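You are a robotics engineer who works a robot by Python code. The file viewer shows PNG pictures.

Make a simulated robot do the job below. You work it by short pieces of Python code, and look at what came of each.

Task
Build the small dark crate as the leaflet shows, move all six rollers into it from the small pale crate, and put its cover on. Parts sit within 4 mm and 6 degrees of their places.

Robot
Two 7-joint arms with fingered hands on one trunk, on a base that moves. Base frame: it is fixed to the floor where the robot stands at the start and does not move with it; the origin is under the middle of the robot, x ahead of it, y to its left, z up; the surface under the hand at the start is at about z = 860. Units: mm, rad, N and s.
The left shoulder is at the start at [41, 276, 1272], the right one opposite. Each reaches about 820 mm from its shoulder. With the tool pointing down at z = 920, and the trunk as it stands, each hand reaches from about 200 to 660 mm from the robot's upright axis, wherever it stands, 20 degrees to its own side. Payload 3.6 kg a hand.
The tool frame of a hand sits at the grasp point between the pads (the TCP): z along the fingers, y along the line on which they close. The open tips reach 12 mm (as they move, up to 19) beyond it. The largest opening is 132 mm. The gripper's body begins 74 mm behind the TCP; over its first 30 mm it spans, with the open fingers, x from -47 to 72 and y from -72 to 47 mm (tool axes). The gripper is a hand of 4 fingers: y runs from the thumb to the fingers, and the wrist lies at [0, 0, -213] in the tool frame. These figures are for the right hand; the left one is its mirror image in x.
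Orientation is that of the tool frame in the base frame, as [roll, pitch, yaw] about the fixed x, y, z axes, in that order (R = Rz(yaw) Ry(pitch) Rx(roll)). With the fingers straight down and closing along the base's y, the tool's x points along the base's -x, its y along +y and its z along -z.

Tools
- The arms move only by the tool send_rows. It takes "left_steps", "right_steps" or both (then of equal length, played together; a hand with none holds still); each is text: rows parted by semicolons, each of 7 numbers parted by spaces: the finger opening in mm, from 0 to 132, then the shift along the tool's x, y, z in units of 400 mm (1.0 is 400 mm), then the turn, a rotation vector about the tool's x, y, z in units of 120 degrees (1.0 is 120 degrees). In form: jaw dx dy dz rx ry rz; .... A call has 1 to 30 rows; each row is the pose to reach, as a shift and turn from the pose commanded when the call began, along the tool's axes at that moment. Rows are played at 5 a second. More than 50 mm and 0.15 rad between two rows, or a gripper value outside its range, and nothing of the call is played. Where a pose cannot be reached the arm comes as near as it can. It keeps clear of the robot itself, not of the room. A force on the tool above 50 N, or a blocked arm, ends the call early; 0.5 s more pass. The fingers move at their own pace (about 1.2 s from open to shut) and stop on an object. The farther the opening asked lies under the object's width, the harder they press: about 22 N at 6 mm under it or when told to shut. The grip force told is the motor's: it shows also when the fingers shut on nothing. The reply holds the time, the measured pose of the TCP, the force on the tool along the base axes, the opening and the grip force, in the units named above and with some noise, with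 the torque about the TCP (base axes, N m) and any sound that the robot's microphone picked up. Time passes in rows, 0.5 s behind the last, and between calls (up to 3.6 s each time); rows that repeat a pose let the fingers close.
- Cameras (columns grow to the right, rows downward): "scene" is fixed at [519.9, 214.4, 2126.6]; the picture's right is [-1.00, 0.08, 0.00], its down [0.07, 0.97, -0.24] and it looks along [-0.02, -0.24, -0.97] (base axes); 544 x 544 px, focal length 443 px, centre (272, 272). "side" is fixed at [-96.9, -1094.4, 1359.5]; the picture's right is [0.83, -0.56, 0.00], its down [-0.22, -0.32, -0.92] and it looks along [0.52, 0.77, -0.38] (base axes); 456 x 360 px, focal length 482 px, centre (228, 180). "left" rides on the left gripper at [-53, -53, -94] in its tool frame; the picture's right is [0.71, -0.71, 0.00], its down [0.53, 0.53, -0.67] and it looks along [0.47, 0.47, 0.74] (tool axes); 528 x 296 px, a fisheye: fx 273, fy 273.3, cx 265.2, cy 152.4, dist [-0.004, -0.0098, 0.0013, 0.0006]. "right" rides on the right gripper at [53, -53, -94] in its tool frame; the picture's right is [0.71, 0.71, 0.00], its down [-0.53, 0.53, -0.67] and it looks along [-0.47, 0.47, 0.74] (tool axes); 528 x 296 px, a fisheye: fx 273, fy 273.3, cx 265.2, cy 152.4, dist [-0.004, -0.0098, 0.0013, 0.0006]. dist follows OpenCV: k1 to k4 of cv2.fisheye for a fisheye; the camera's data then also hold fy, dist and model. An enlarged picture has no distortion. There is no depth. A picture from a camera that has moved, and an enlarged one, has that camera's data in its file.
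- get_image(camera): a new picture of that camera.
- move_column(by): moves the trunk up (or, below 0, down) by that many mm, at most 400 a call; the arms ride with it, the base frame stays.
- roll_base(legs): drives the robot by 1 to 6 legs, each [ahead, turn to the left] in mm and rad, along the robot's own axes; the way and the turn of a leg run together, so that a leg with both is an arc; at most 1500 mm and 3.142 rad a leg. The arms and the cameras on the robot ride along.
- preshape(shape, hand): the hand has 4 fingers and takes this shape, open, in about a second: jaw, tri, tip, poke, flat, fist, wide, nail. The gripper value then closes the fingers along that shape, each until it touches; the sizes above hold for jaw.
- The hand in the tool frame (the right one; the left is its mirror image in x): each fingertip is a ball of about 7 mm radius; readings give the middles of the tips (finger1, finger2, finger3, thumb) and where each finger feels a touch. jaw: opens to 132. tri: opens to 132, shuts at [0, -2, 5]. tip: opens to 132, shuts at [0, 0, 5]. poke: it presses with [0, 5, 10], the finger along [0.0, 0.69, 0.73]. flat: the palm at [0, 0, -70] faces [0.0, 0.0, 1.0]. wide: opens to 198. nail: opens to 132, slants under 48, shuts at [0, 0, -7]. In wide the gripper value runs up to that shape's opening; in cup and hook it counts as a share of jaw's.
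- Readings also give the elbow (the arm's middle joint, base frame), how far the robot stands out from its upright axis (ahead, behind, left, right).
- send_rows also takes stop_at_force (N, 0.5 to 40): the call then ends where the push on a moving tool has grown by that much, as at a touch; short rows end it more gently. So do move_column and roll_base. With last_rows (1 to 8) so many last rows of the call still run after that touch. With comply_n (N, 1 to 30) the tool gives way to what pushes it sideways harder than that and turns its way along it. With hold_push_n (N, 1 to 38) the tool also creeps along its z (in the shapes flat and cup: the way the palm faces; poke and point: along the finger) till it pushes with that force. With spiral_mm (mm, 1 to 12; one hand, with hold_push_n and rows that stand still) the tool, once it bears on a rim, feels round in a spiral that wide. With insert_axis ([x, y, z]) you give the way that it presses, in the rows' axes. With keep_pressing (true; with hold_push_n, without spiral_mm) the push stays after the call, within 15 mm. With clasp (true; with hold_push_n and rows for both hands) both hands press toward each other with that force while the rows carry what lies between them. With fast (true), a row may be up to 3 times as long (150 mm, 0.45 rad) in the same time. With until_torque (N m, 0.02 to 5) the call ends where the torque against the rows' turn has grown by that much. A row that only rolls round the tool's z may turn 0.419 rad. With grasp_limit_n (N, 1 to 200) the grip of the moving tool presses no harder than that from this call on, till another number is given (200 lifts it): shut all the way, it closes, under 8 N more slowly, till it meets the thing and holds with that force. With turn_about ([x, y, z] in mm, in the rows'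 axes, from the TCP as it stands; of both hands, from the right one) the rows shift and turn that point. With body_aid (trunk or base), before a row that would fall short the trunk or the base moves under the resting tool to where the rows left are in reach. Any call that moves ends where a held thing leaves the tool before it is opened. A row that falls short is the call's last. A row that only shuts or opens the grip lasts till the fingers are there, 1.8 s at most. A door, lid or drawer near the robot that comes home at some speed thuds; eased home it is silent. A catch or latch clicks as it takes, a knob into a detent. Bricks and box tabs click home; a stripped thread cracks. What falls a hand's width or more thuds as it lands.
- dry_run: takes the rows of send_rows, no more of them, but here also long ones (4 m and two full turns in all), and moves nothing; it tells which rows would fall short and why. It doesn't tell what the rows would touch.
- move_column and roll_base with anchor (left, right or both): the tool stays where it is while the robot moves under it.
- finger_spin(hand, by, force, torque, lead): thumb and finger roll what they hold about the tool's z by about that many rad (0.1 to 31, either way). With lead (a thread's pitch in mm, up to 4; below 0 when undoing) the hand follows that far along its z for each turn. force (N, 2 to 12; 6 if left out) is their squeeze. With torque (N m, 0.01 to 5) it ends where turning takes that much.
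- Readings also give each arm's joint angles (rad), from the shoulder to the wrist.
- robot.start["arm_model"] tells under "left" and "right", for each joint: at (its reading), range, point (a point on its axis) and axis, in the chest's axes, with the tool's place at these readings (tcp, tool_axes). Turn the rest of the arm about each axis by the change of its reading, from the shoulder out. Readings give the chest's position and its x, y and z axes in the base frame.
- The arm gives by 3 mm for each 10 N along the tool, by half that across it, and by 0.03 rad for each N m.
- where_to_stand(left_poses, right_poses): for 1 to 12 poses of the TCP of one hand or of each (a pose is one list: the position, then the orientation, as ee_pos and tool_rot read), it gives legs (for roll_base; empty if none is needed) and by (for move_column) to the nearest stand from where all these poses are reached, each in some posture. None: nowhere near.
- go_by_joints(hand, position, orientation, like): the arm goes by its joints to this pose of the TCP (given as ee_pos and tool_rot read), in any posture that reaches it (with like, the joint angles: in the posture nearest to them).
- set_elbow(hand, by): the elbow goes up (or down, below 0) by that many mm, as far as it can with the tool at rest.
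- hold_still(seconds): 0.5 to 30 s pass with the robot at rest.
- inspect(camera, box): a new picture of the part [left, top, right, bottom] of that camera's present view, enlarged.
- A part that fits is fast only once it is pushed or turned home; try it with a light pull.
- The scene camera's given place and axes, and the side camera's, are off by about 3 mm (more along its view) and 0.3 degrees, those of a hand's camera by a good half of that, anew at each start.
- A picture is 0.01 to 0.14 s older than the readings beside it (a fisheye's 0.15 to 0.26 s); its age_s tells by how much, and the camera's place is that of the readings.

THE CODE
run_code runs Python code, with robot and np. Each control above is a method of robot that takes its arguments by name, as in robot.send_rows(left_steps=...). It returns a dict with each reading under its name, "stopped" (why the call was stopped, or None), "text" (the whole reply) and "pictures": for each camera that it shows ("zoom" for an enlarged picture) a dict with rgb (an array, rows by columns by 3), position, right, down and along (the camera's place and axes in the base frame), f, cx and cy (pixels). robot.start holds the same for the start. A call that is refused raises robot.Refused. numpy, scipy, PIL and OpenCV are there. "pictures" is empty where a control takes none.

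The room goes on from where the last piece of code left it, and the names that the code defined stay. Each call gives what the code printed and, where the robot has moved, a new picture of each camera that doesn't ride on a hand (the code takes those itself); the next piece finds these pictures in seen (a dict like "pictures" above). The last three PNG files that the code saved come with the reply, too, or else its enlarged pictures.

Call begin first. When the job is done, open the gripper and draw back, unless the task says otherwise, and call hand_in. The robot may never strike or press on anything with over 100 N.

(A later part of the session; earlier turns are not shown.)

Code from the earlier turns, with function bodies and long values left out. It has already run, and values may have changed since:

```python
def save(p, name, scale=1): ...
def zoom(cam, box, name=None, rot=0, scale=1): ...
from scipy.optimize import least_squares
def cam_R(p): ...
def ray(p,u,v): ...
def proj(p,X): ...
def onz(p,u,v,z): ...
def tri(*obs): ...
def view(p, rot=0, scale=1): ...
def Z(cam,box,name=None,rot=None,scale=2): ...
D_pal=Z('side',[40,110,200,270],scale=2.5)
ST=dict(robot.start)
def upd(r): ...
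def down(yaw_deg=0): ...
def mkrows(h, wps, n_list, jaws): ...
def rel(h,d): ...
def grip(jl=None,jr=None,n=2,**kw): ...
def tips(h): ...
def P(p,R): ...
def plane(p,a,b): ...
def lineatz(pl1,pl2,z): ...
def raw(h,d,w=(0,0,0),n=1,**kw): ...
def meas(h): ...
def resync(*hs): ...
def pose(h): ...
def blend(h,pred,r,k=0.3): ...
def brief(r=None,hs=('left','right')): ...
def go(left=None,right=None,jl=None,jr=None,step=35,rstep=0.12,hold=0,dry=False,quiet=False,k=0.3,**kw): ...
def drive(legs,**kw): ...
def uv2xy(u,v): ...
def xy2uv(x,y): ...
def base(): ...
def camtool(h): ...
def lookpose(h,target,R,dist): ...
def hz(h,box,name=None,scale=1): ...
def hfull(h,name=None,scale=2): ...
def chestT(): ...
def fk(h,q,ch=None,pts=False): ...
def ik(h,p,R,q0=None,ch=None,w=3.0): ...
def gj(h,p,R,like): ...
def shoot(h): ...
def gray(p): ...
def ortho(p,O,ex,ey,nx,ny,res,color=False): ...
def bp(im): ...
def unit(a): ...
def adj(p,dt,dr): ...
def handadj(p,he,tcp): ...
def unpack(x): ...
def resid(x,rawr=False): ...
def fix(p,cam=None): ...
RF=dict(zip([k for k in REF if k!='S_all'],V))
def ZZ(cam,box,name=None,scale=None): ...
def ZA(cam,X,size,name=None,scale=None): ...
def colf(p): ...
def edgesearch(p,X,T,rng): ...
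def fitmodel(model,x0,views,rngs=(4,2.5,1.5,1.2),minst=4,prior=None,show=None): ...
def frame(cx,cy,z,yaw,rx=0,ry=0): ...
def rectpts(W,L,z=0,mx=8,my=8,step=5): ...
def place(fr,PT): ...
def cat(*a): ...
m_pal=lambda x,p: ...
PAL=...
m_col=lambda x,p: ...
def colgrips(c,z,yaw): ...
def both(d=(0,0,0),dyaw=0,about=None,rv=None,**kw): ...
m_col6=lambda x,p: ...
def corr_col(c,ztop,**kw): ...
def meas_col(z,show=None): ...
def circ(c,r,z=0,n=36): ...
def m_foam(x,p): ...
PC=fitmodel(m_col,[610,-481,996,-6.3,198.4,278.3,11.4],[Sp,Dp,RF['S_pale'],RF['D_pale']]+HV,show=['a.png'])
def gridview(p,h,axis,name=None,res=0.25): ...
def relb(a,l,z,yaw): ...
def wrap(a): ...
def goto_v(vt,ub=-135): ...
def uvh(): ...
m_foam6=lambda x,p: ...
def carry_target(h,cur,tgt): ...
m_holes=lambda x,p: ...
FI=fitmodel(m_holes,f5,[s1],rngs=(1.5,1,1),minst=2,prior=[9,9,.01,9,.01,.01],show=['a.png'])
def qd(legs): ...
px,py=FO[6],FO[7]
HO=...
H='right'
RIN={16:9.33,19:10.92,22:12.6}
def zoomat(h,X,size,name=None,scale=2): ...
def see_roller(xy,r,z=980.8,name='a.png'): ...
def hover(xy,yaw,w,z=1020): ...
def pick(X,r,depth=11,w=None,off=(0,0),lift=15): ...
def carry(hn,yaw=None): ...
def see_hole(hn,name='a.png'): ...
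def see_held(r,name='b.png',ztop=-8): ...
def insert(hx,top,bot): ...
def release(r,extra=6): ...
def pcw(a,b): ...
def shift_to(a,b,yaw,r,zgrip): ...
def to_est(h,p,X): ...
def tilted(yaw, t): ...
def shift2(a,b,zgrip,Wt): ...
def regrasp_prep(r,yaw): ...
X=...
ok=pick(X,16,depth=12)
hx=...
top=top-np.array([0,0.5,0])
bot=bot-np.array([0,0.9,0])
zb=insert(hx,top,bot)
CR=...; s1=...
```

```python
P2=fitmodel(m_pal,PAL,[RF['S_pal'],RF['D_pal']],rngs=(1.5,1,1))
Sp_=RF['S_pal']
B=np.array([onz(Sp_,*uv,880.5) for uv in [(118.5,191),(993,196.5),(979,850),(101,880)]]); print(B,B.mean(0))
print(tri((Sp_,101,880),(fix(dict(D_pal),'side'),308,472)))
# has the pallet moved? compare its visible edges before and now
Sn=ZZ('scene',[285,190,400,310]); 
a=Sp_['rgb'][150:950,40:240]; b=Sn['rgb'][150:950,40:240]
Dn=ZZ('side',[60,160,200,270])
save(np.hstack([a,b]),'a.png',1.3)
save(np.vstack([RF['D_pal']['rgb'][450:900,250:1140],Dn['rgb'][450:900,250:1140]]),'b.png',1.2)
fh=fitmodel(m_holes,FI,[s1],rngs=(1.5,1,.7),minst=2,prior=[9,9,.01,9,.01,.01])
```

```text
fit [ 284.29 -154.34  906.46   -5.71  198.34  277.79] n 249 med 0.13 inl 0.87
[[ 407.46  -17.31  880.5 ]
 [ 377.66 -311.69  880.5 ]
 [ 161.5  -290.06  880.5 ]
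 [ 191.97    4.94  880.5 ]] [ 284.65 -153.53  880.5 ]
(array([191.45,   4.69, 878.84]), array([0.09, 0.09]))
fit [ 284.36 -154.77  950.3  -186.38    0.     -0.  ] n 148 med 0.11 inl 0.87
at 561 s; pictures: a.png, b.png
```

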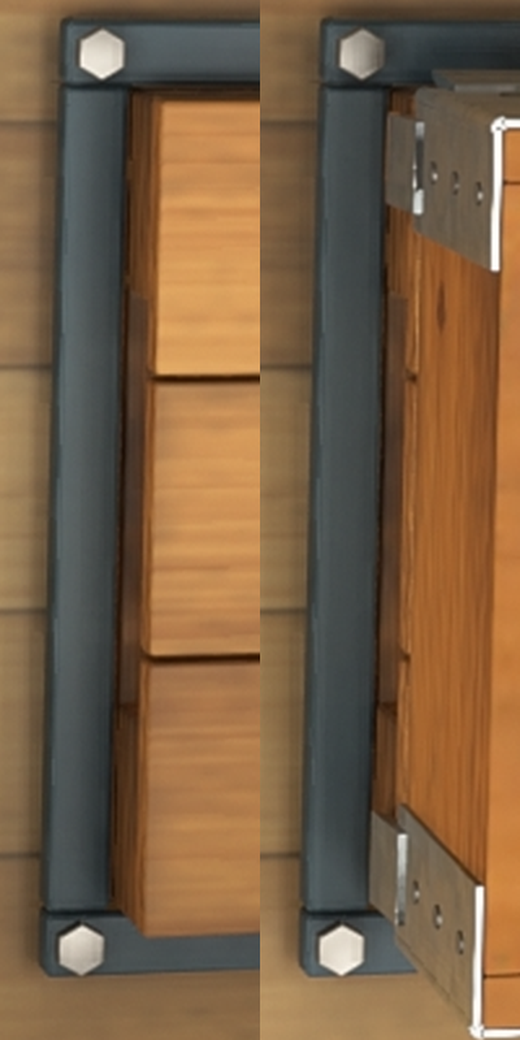

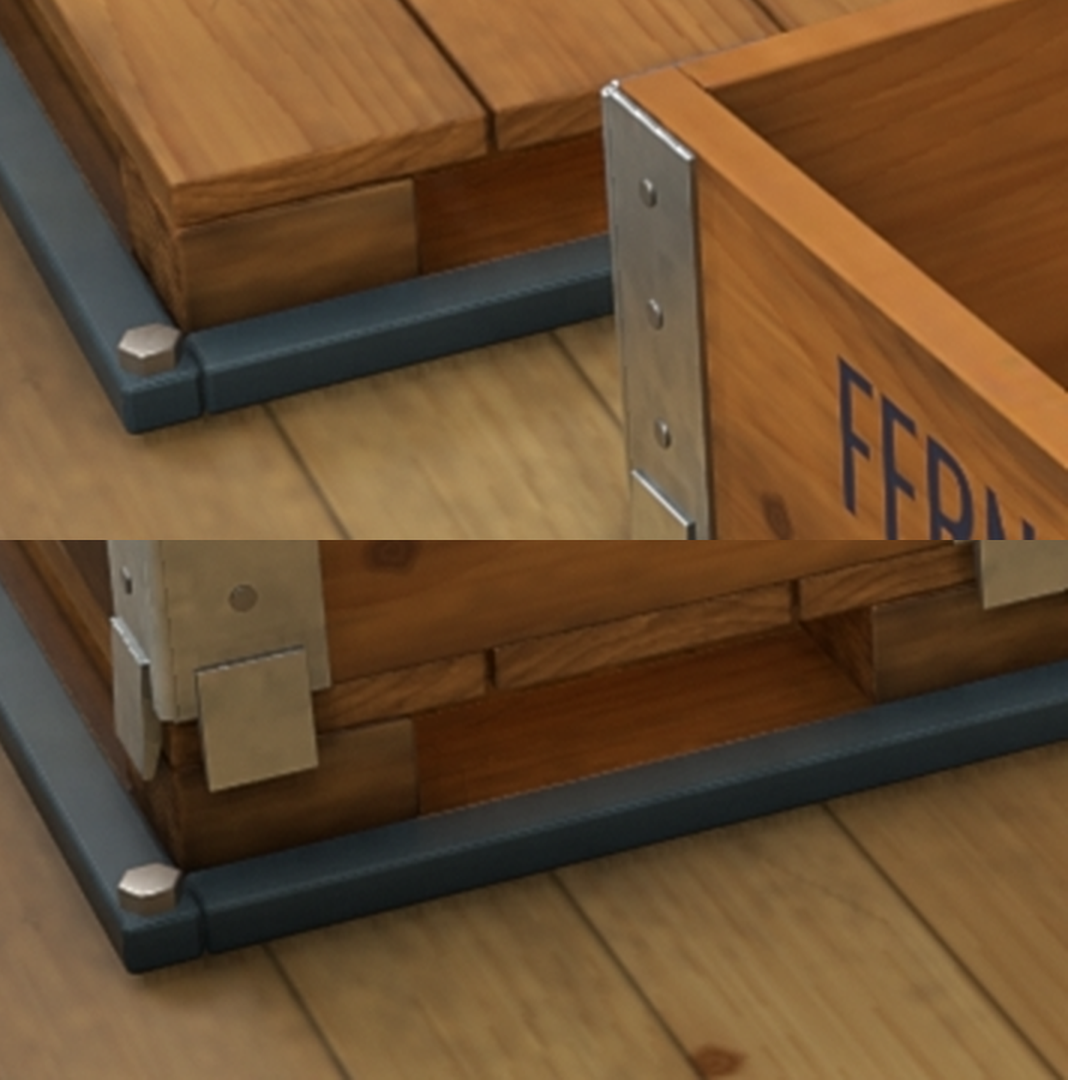

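```python
go(right=relb(330,-240,1200,135),jr=60,quiet=True)
u,v,h=qd([[-160,0]])
u,v,h=qd([[0,np.pi/2-h]])
u,v,h=qd([[-75-v,0]])
u,v,h=qd([[0,np.radians(-5)-h]])
u,v,h=qd([[(-90-u)/np.cos(h),0]])
Sc=RF['S_cov']; Dc=RF['D_cov']
m_cov=lambda x,p: place(frame(*x[:4]),rectpts(x[4],x[5]))
CV=fitmodel(m_cov,[330.2,316.4,879.3,-1.1,198,278],[Sc,Dc],rngs=(2,1.2,1))
m_cov6=lambda x,p: place(frame(*x),cat(rectpts(CV[4],CV[5])))
```

```text
u,v,head -174 -439 47.7
u,v,head -146 -438 90.1
u,v,head -148 -76 90.4
u,v,head -145 -12 -5.1
u,v,head -89 -16 -5.0
fit [329.95 316.55 878.79  -0.98 198.5  277.77] n 275 med 0.15 inl 0.97
at 576 s; pictures: scene, side
```

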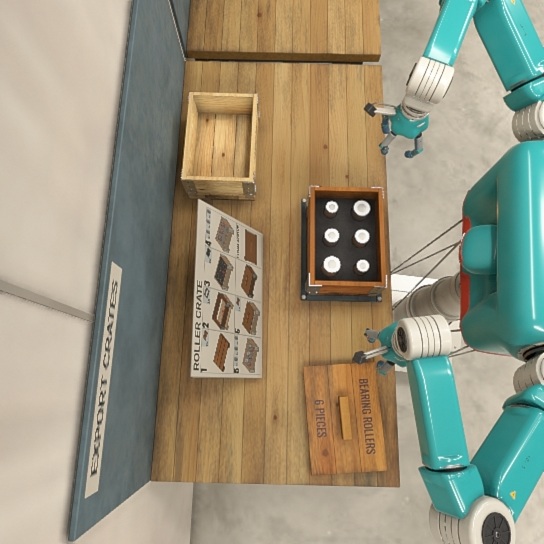

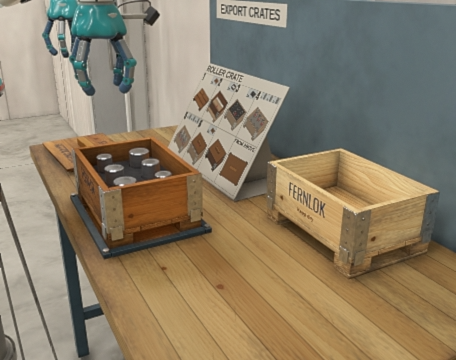

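```python
go(right=([120,-560,1220],down(120)),quiet=True)
yc=CV[3]+135; yp=CR[3]-45
seq=[([CV[0],CV[1],1000],down(yc)),([CV[0],CV[1],893],down(yc)),([CV[0],CV[1],1060],down(yc)),([340,250,1060],down(yc-92)),([340,150,1060],down(yp)),([CR[0],CR[1],1060],down(yp)),([CR[0],CR[1],1015],down(yp))]
r=go(left=seq,step=150,rstep=0.5,dry=True)
if r['text'].startswith('every'):
    go(left=[([CV[0],CV[1],1080],down(yc)),([CV[0],CV[1],935],down(yc))],jl=58,hold=2)
    robot.hold_still(seconds=0.5)
    p=fix(hz('left',[60,0,470,290],scale=2))
    m=lambda x,p: place(frame(*x[:4]),rectpts(22,109.5,mx=3,my=4))
    hd=fitmodel(m,[CV[0],CV[1],903.3,CV[3]],[p],rngs=(3,2,1),minst=2,prior=[9,9,.05,3],show=['a.png'])
    print(to_est('left',p,hd[:3]))
    ZA('side',[CV[0],CV[1],910],300,'b.png')
```

```text
(off target by [ 5.1  0.7 -0.5] [-2.59  1.01 -4.2 ] mrad)
every row is in reach
left fingertips at the last pose, as now bent (base frame): [[311.0, -183.0, 1008.0], [315.0, -132.0, 1008.0], [264.0, -126.0, 1008.0], [259.0, -178.0, 1008.0]]
left est [330.86 316.69 935.12] meas [333.  317.  935.4] yaw 134.2 z [-6  5] F [-0.7, -0.3, -0.3] T [-0.01, 0.0, 0.02] w 59.0 g 0.0
  >> left_mean force: [0.29, -0.09, 0.23] | right_mean force: [0.17, -0.02, 0.48]
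fit [330.33 316.96 903.32  -0.89] n 109 med 0.24 inl 0.89
[328.19 316.65 903.04]
at 584 s; pictures: scene, side, a.png, b.png
```

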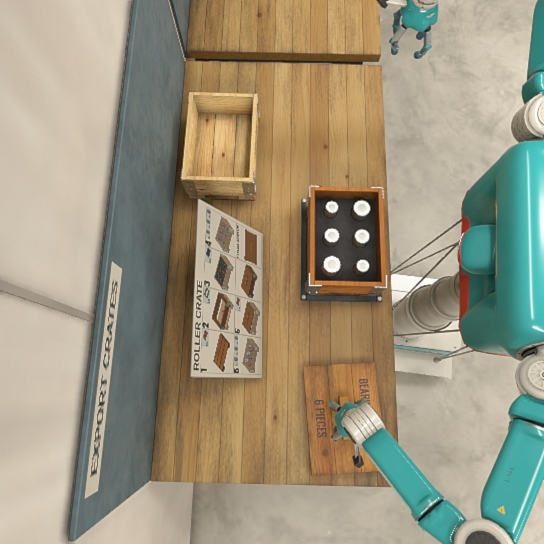

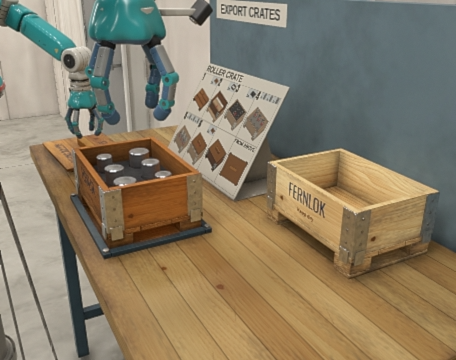

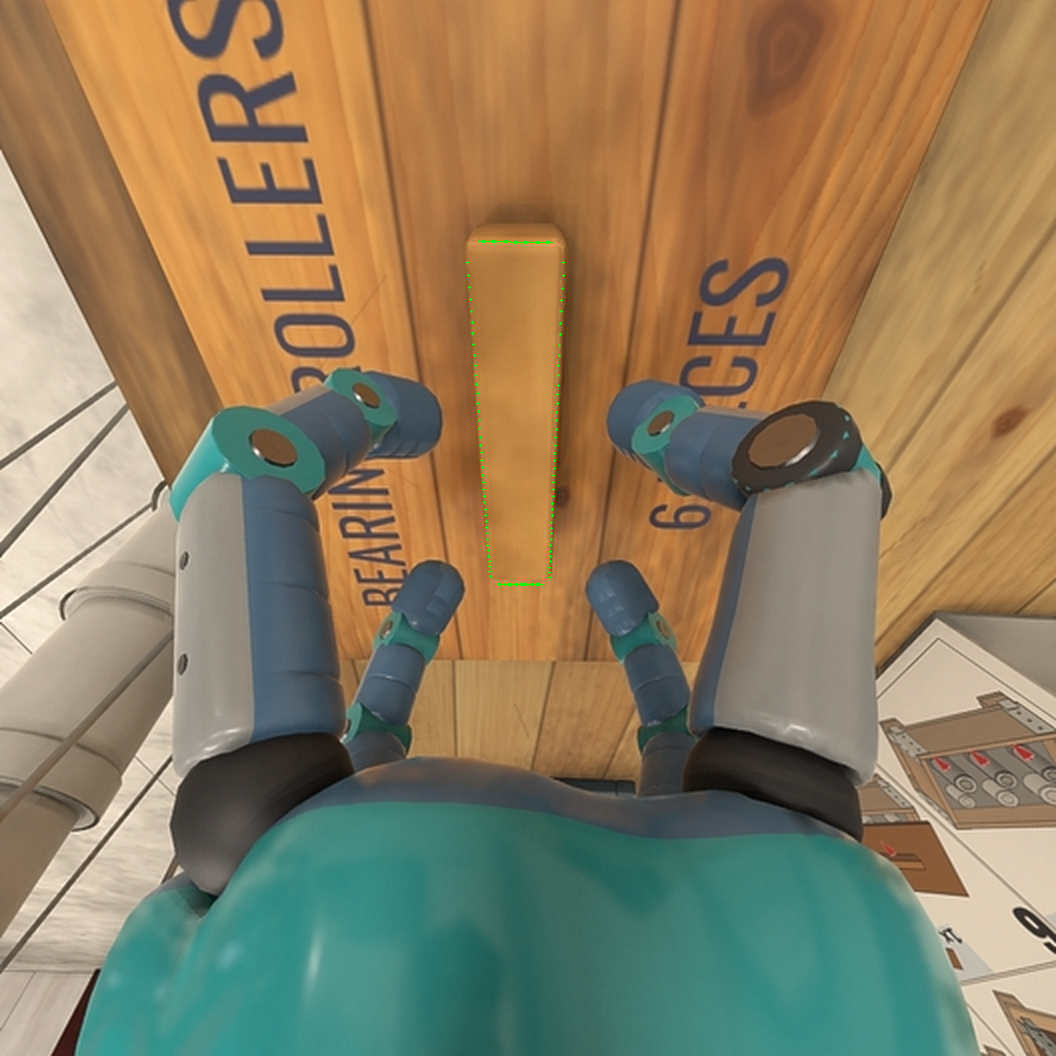

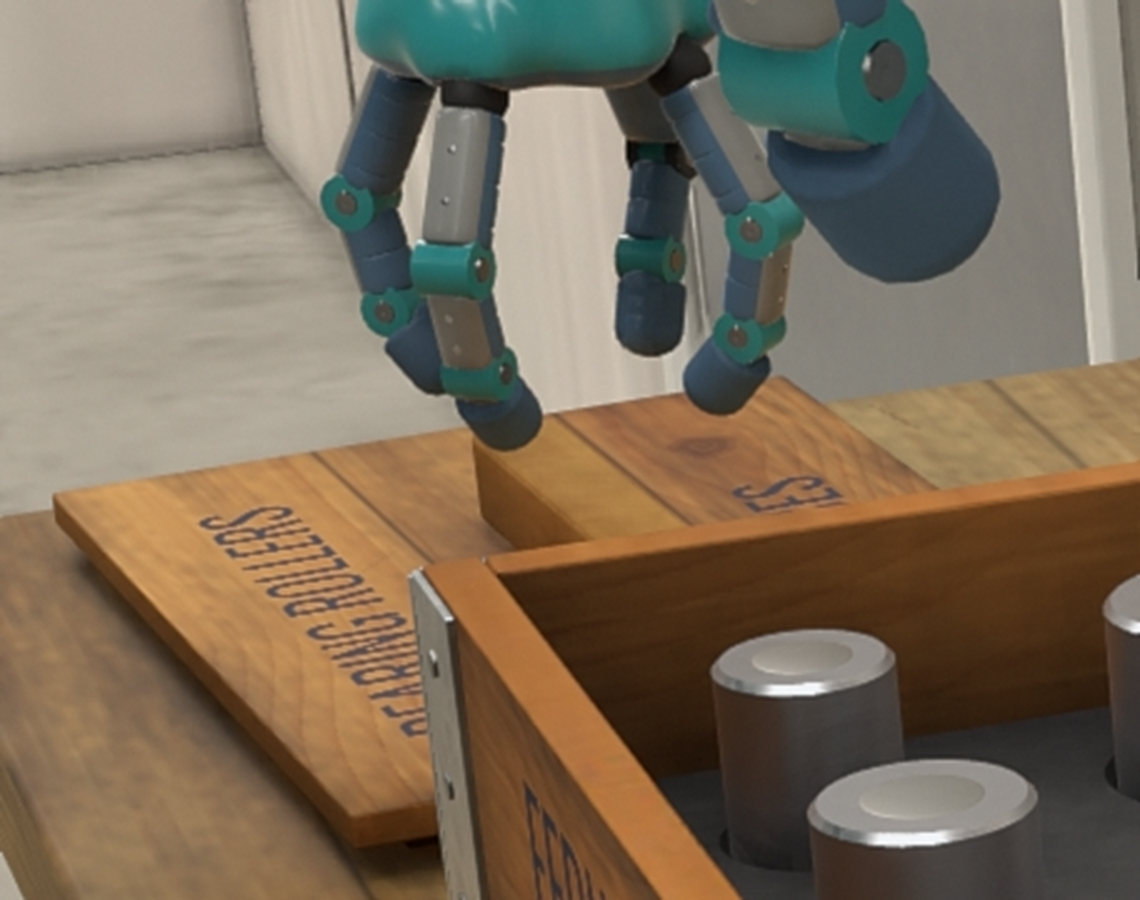

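```python
g=to_est('left',p,hd[:3])
r=go(left=([g[0],g[1],895],down(yc)),step=6,stop_at_force=3,k=0)
if not r['stopped']:
    grip(jl=44); r=grip(jl=18,n=5,grasp_limit_n=200); print(r['left_fingertips'])
    r=go(left=rel('left',(0,0,25)),step=5,hold=3,k=0)
    s1=ZA('scene',[CV[0],CV[1],905],360); d1=ZA('side',[CV[0],CV[1],905],360)
    v1=fitmodel(m_cov6,[CV[0],CV[1],CV[2]+24.5,CV[3],0,0],[s1,d1],show=['a.png','b.png'])
```

```text
left est [328.19 316.65 895.  ] meas [328.2 316.2 893.8] yaw 134.3 z [-4  5] F [-0.4, 0.0, -0.3] T [0.01, 0.03, 0.0] w 59.0 g 0.0
left est [328.19 316.65 895.  ] meas [327.9 316.3 893.9] yaw 134.3 z [-4  5] F [0.1, -0.3, 0.9] T [-0.01, -0.02, 0.0] w 43.4 g 0.1
  >> left_mean force: [0.07, -0.04, -0.16] | right_mean force: [0.0, -0.16, -0.01]
left est [328.19 316.65 895.  ] meas [328.6 316.5 893.3] yaw 134.3 z [-4  5] F [-0.3, 0.3, 0.5] T [0.02, -0.01, 0.01] w 36.0 g 15.2
  >> left_mean force: [0.09, 0.01, 0.08] | left_touch: [[-19.1, -3.3, 4.9], [3.4, 19.4, 5.2], [21.0, 2.8, 5.9], [-2.5, -20.0, 4.4]] | right_mean force: [-0.12, 0.2, 0.18]
[[-22.6, -0.3, 4.5], [-0.2, 22.4, 3.8], [23.4, -0.2, 3.1], [0.0, -23.8, 4.0]]
left est [328.19 316.65 920.  ] meas [328.8 317.2 917.5] yaw 134.3 z [-4  5] F [-0.4, 0.4, -3.2] T [-0.03, 0.01, 0.04] w 36.2 g 22.5
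  >> left_mean force: [-0.04, -0.01, -2.97] | left_touch: [[-20.7, -2.1, 6.8], [4.1, 19.9, 5.6], [20.4, 3.1, 6.7], [-2.0, -20.3, 3.6]] | right_mean force: [0.11, 0.07, 0.02]
fit [329.23 316.7  905.59  -0.95   0.11  -0.38] n 222 med 0.16 inl 0.85
at 592 s; pictures: scene, side, a.png, b.png
```

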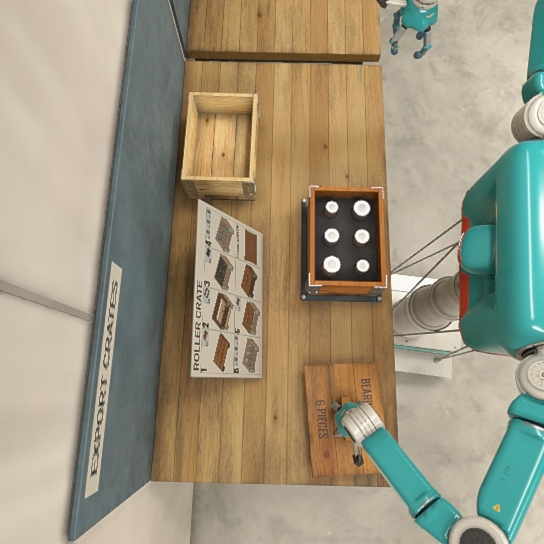

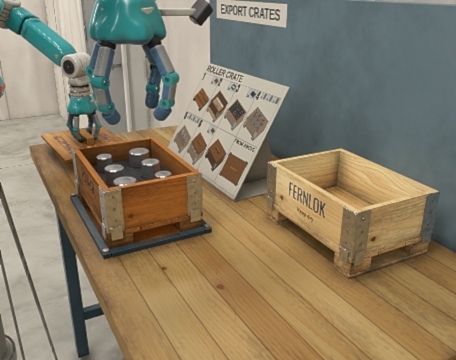

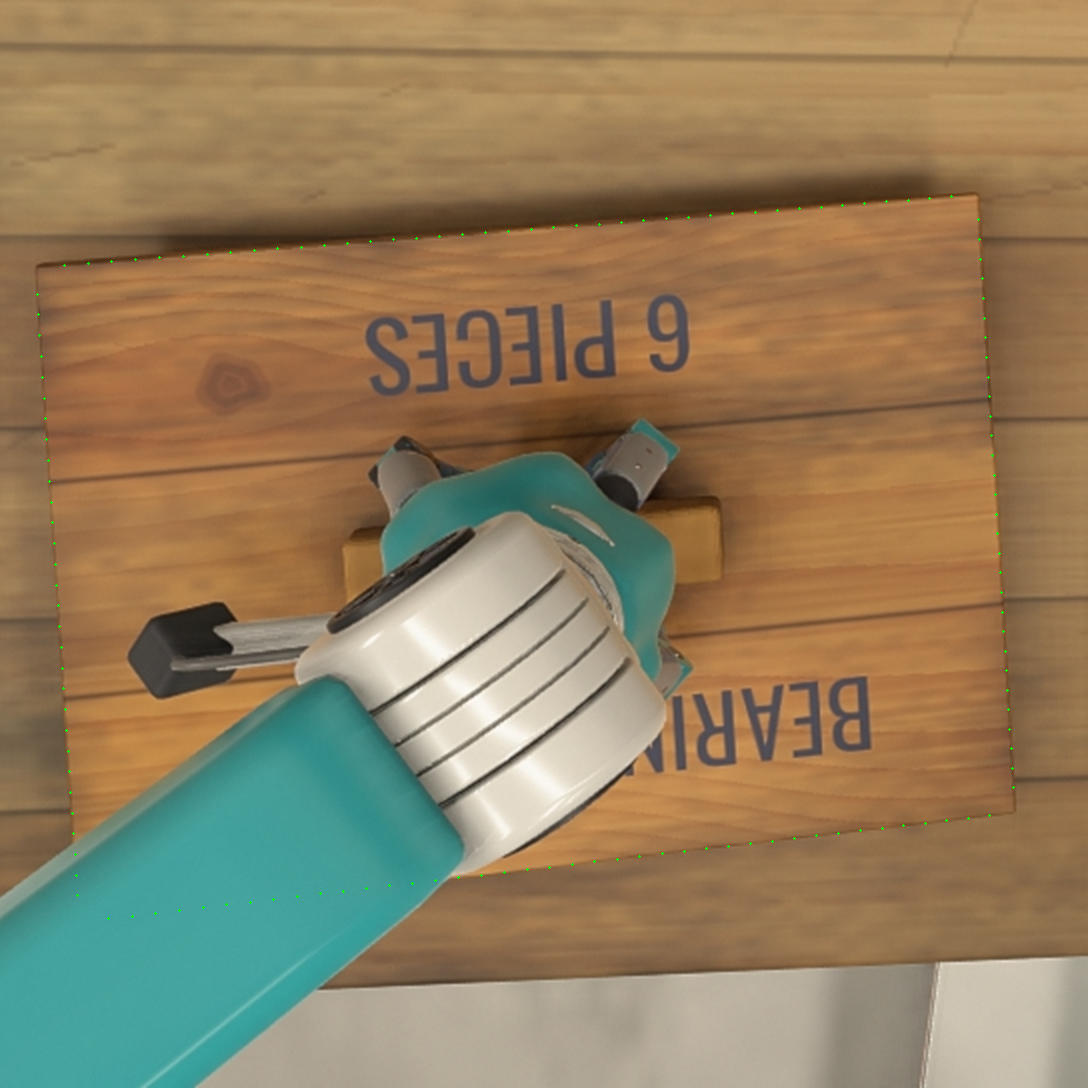

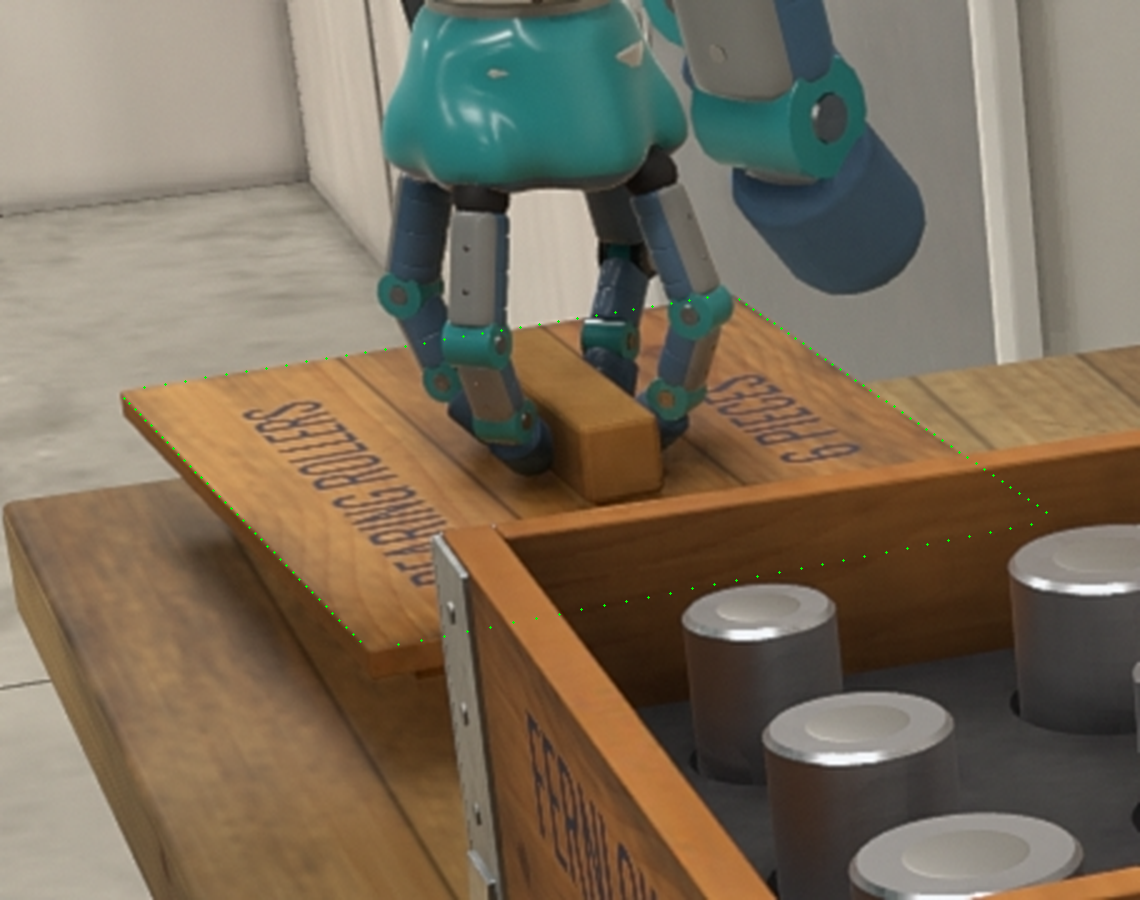

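```python
tC=[CR[0],CR[1],1046,CR[3]-180,0,0]
T=carry_target('left',v1,tC); R0=pose('left')[1]; print(T[0])
go(left=([330,316,T[0][2]],R0),step=18,quiet=True,k=0)
go(left=[([340,270,T[0][2]],down(yc-92)),([340,220,T[0][2]],T[1])],step=25,rstep=0.125)
r=go(left=T,step=22,hold=3)
s1=ZA('scene',[CR[0],CR[1],1020],370); d1=ZA('side',[CR[0],CR[1],1010],400)
v2=fitmodel(m_cov6,tC,[s1,d1],rngs=(5,3,1.5,1.2),show=['a.png','b.png']); print(v2-np.array(tC),ST['left_joint angles'])
```

```text
[ 285.84 -154.79 1060.42]
left est [ 340.84  220.36 1060.02] meas [ 342.8  221.2 1059.1] yaw -50.8 z [4 2] F [-0.1, -0.3, -2.9] T [0.02, 0.01, -0.01] w 36.2 g 21.8
  >> left_touch: [[-19.0, -3.1, 5.7], [3.0, 21.1, 5.8], [20.1, 3.2, 6.0], [-1.5, -19.6, 4.0]]
left est [ 286.09 -154.52 1060.08] meas [ 286.7 -153.9 1059.3] yaw -50.6 z [5 6] F [-0.2, 0.2, -2.2] T [0.01, -0.01, -0.01] w 36.2 g 21.8
  >> left_mean force: [0.08, -0.07, -3.01] | left_touch: [[-20.4, -3.3, 6.7], [2.9, 19.8, 5.6], [19.4, 3.6, 7.2], [-1.9, -19.8, 4.5]] | right_mean force: [-0.09, -0.07, 0.48]
fit [ 284.51 -155.06 1045.37 -186.03   -0.78    1.01] n 206 med 0.28 inl 0.70
[-0.38 -0.32 -0.63 -0.19 -0.78  1.01] [1.628, 0.216, -1.333, 1.408, -1.541, 1.515, -0.749]
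at 604 s; pictures: scene, side, a.png, b.png
```

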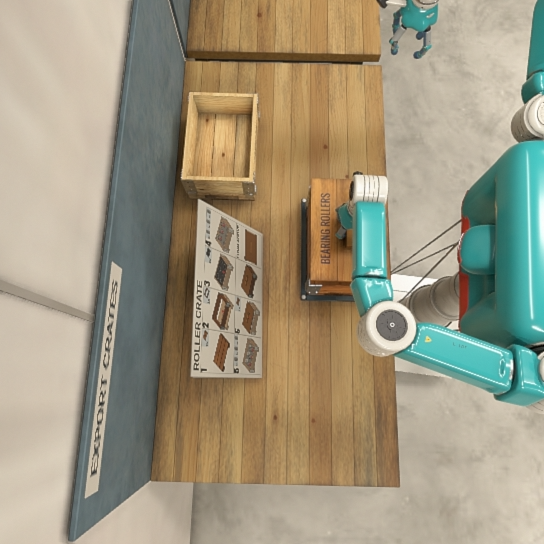

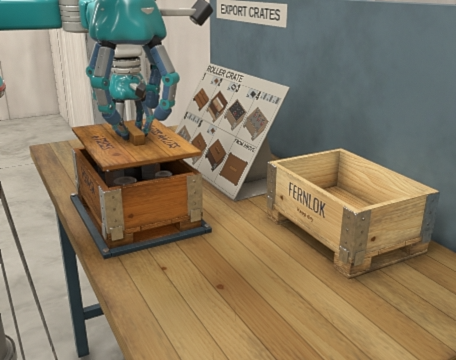

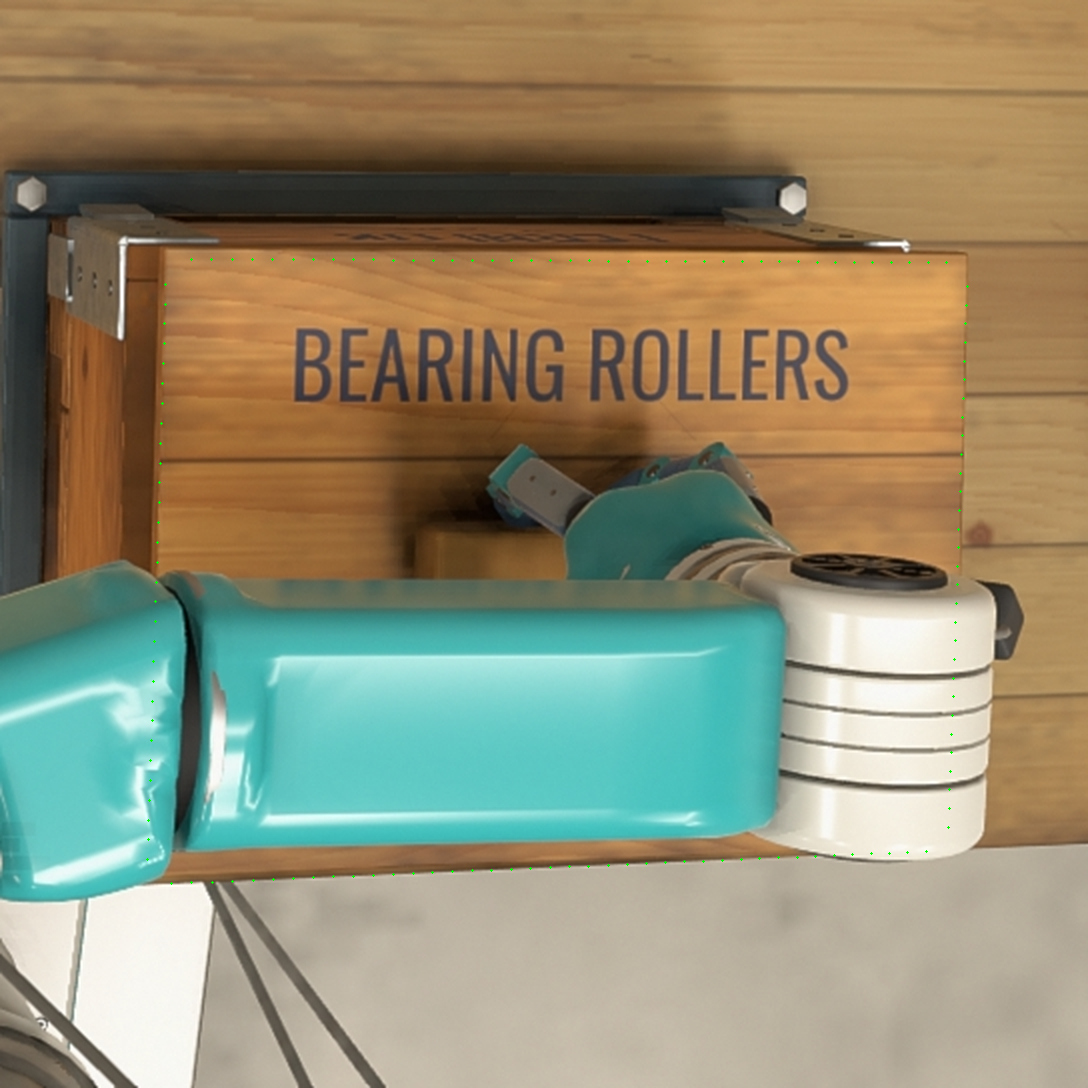

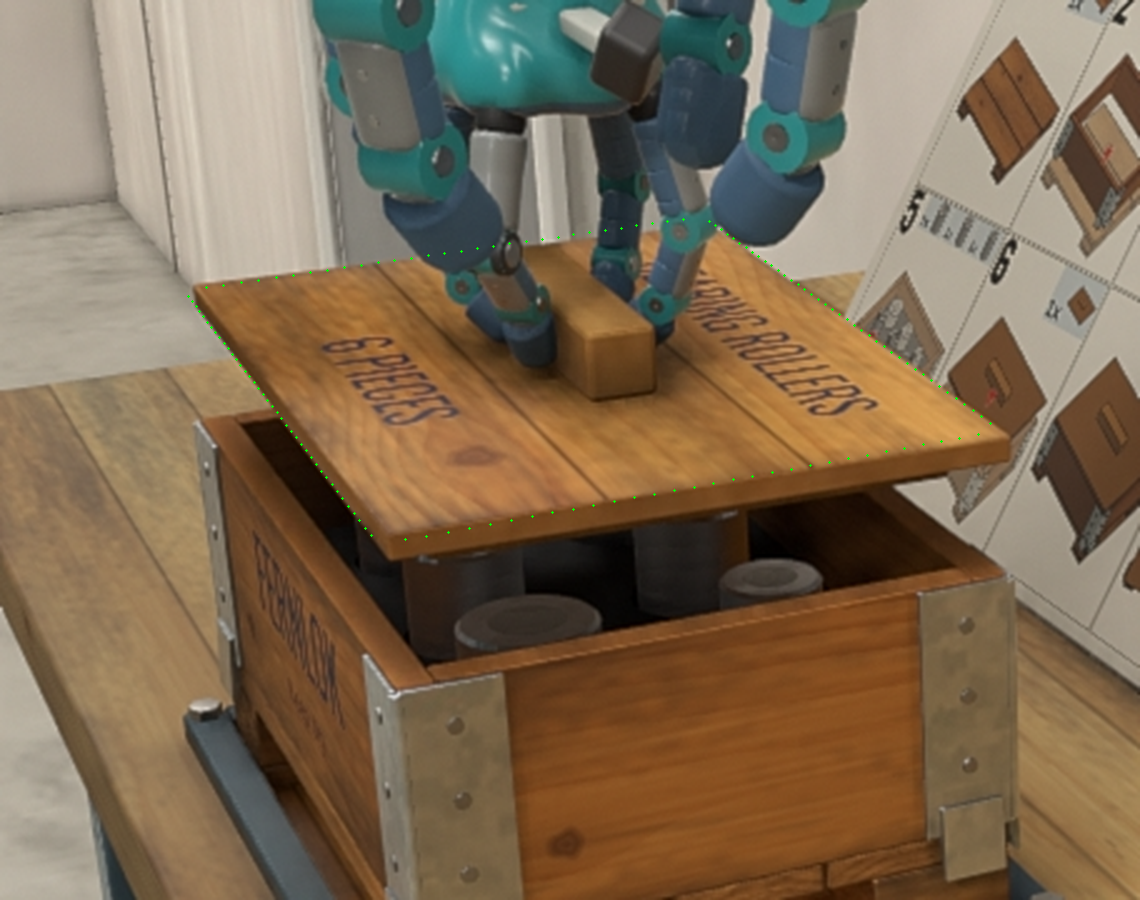

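```python
def f(x):
    fr=frame(*x); W,L=CV[4]/2,CV[5]/2; c=lambda a,b: fr[0]+fr[1].apply([-a*W,-b*L,0])
    return np.r_[proj(s1,c(1,1))[0]-(165,250),proj(s1,c(1,-1))[0]-(968,254),proj(d1,c(-1,1))[0]-(193,287),proj(d1,c(-1,-1))[0]-(388,537),proj(d1,c(1,-1))[0]-(1010,438),proj(s1,c(-1,0))[0][1]-868]
s=least_squares(f,v2); print(s.x-np.array(tC),s.fun)
go(right=([200,-600,1300],down(150)),quiet=True)
s1=ZA('scene',[CR[0],CR[1],1020],370); d1=ZA('side',[CR[0],CR[1],1010],400)
v2=fitmodel(m_cov6,s.x,[s1,d1],rngs=(1.5,1.2,1),minst=3,show=['a.png','b.png']); print(v2-np.array(tC))
```

```text
[ 1.78 -1.64 -1.23 -0.11 -0.5  -0.57] [ 1.81  1.16 -0.76  0.72 -2.92  0.07 -1.27 -1.11 -0.4   0.26 -6.18]
fit [ 287.21 -156.02 1044.97 -185.97   -0.94   -0.16] n 242 med 0.16 inl 0.86
[ 2.32 -1.29 -1.03 -0.13 -0.94 -0.16]
at 606 s; pictures: scene, side, a.png, b.png
```

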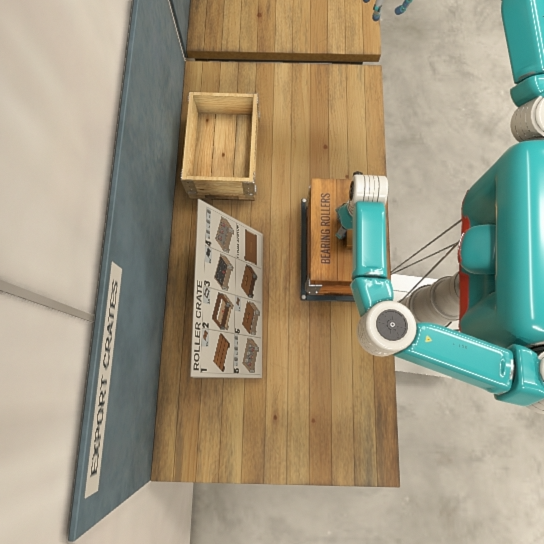

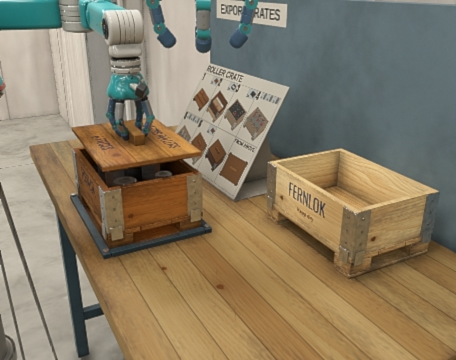

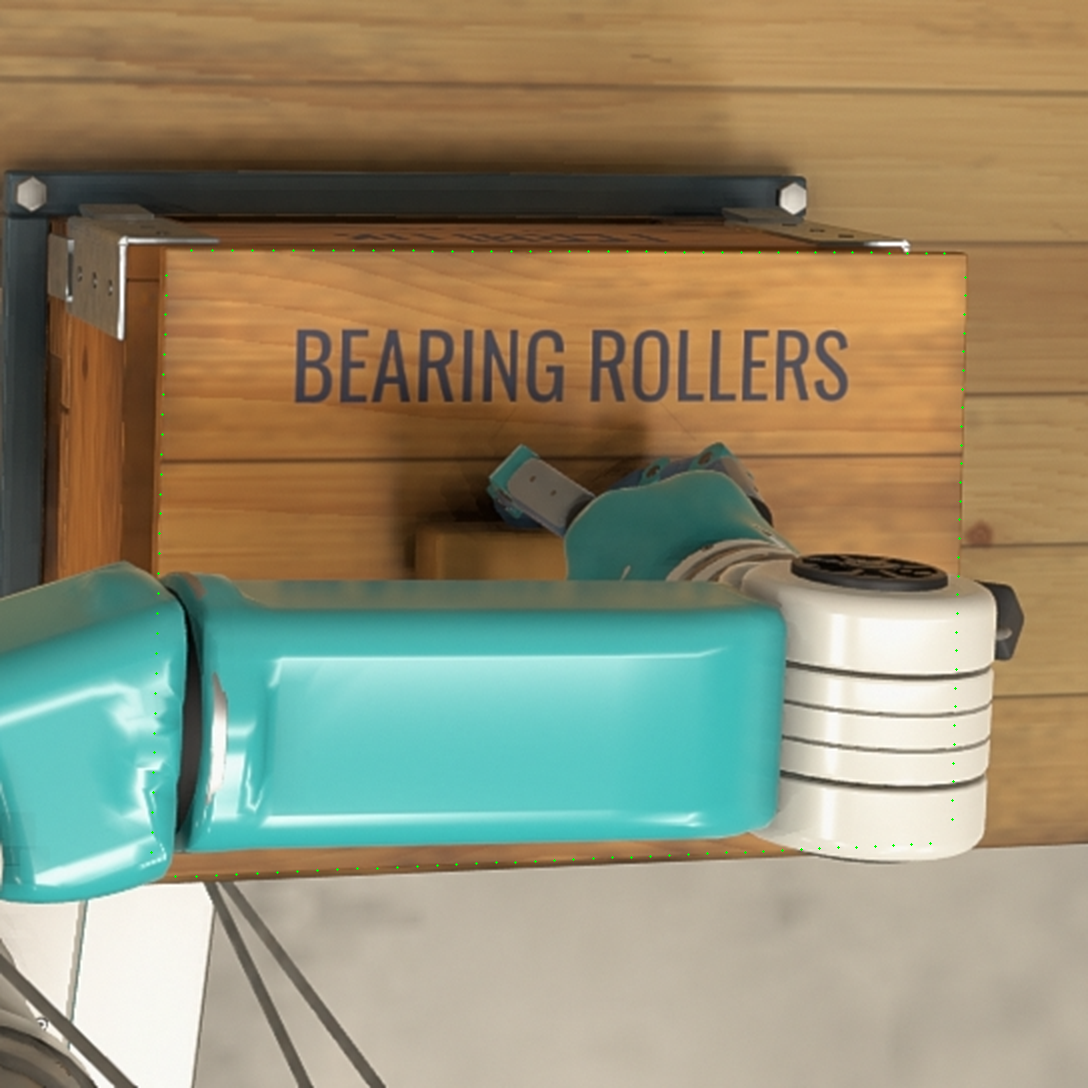

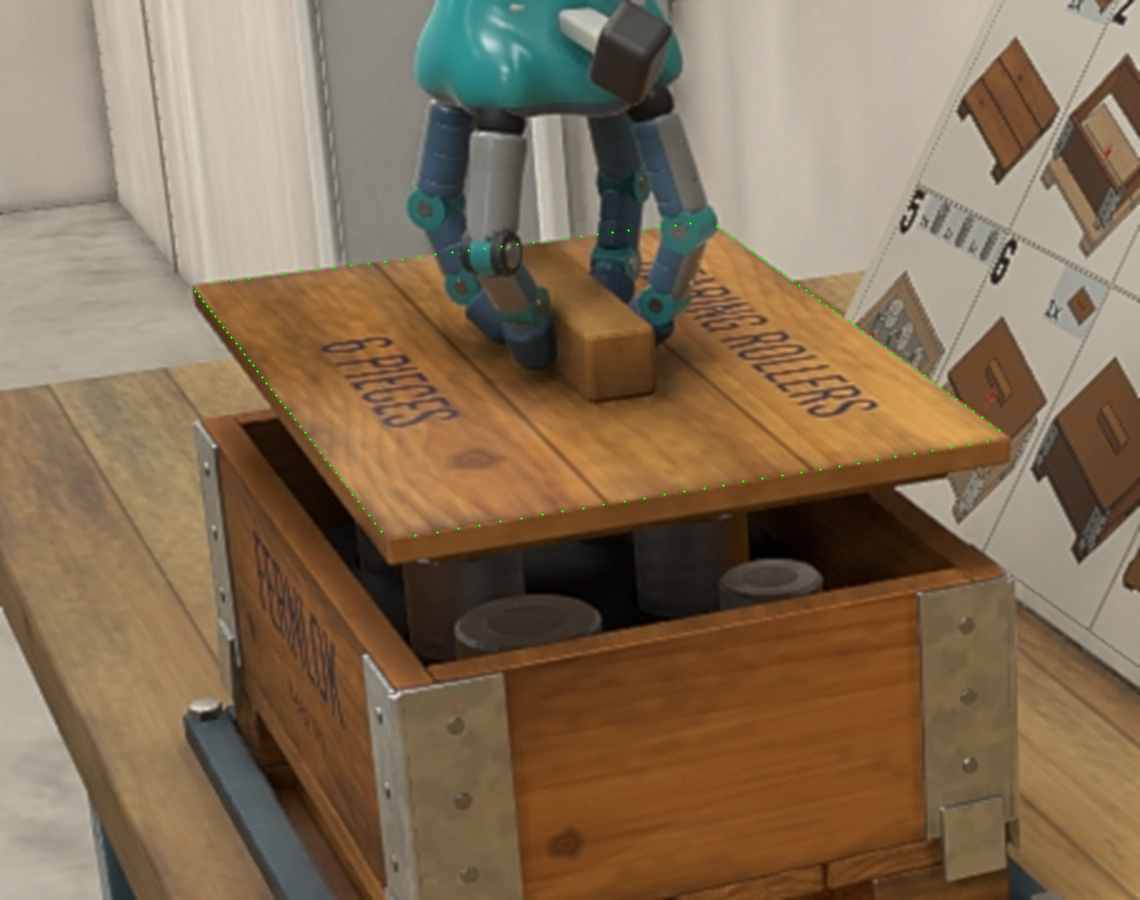

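```python
tC[2]=1019
r=go(left=carry_target('left',v2,tC),step=6,hold=2,k=0)
s1=ZA('scene',[CR[0],CR[1],1005],350); d1=ZA('side',[CR[0],CR[1],1000],380)
v3=fitmodel(m_cov6,tC,[s1,d1],rngs=(2,1.5,1.2,1),minst=3,show=['a.png','b.png']); print(v3-np.array(tC))
```

```text
left est [ 283.76 -152.99 1034.09] meas [ 285.  -154.  1033.1] yaw -50.5 z [  9 -13] F [0.0, 0.6, -2.0] T [0.02, 0.02, 0.02] w 35.0 g 22.3
  >> left_mean force: [-0.02, -0.66, -2.73] | left_touch: [[-19.1, -3.2, 5.5], [2.3, 20.1, 7.1], [20.3, 3.1, 6.9], [-2.3, -20.2, 4.4]] | right_mean force: [0.01, 0.05, -0.02]
fit [ 285.38 -156.56 1018.81 -185.96   -0.05    0.26] n 244 med 0.16 inl 0.85
[ 0.49 -1.83 -0.19 -0.12 -0.05  0.26]
at 608 s; pictures: scene, side, a.png, b.png
```

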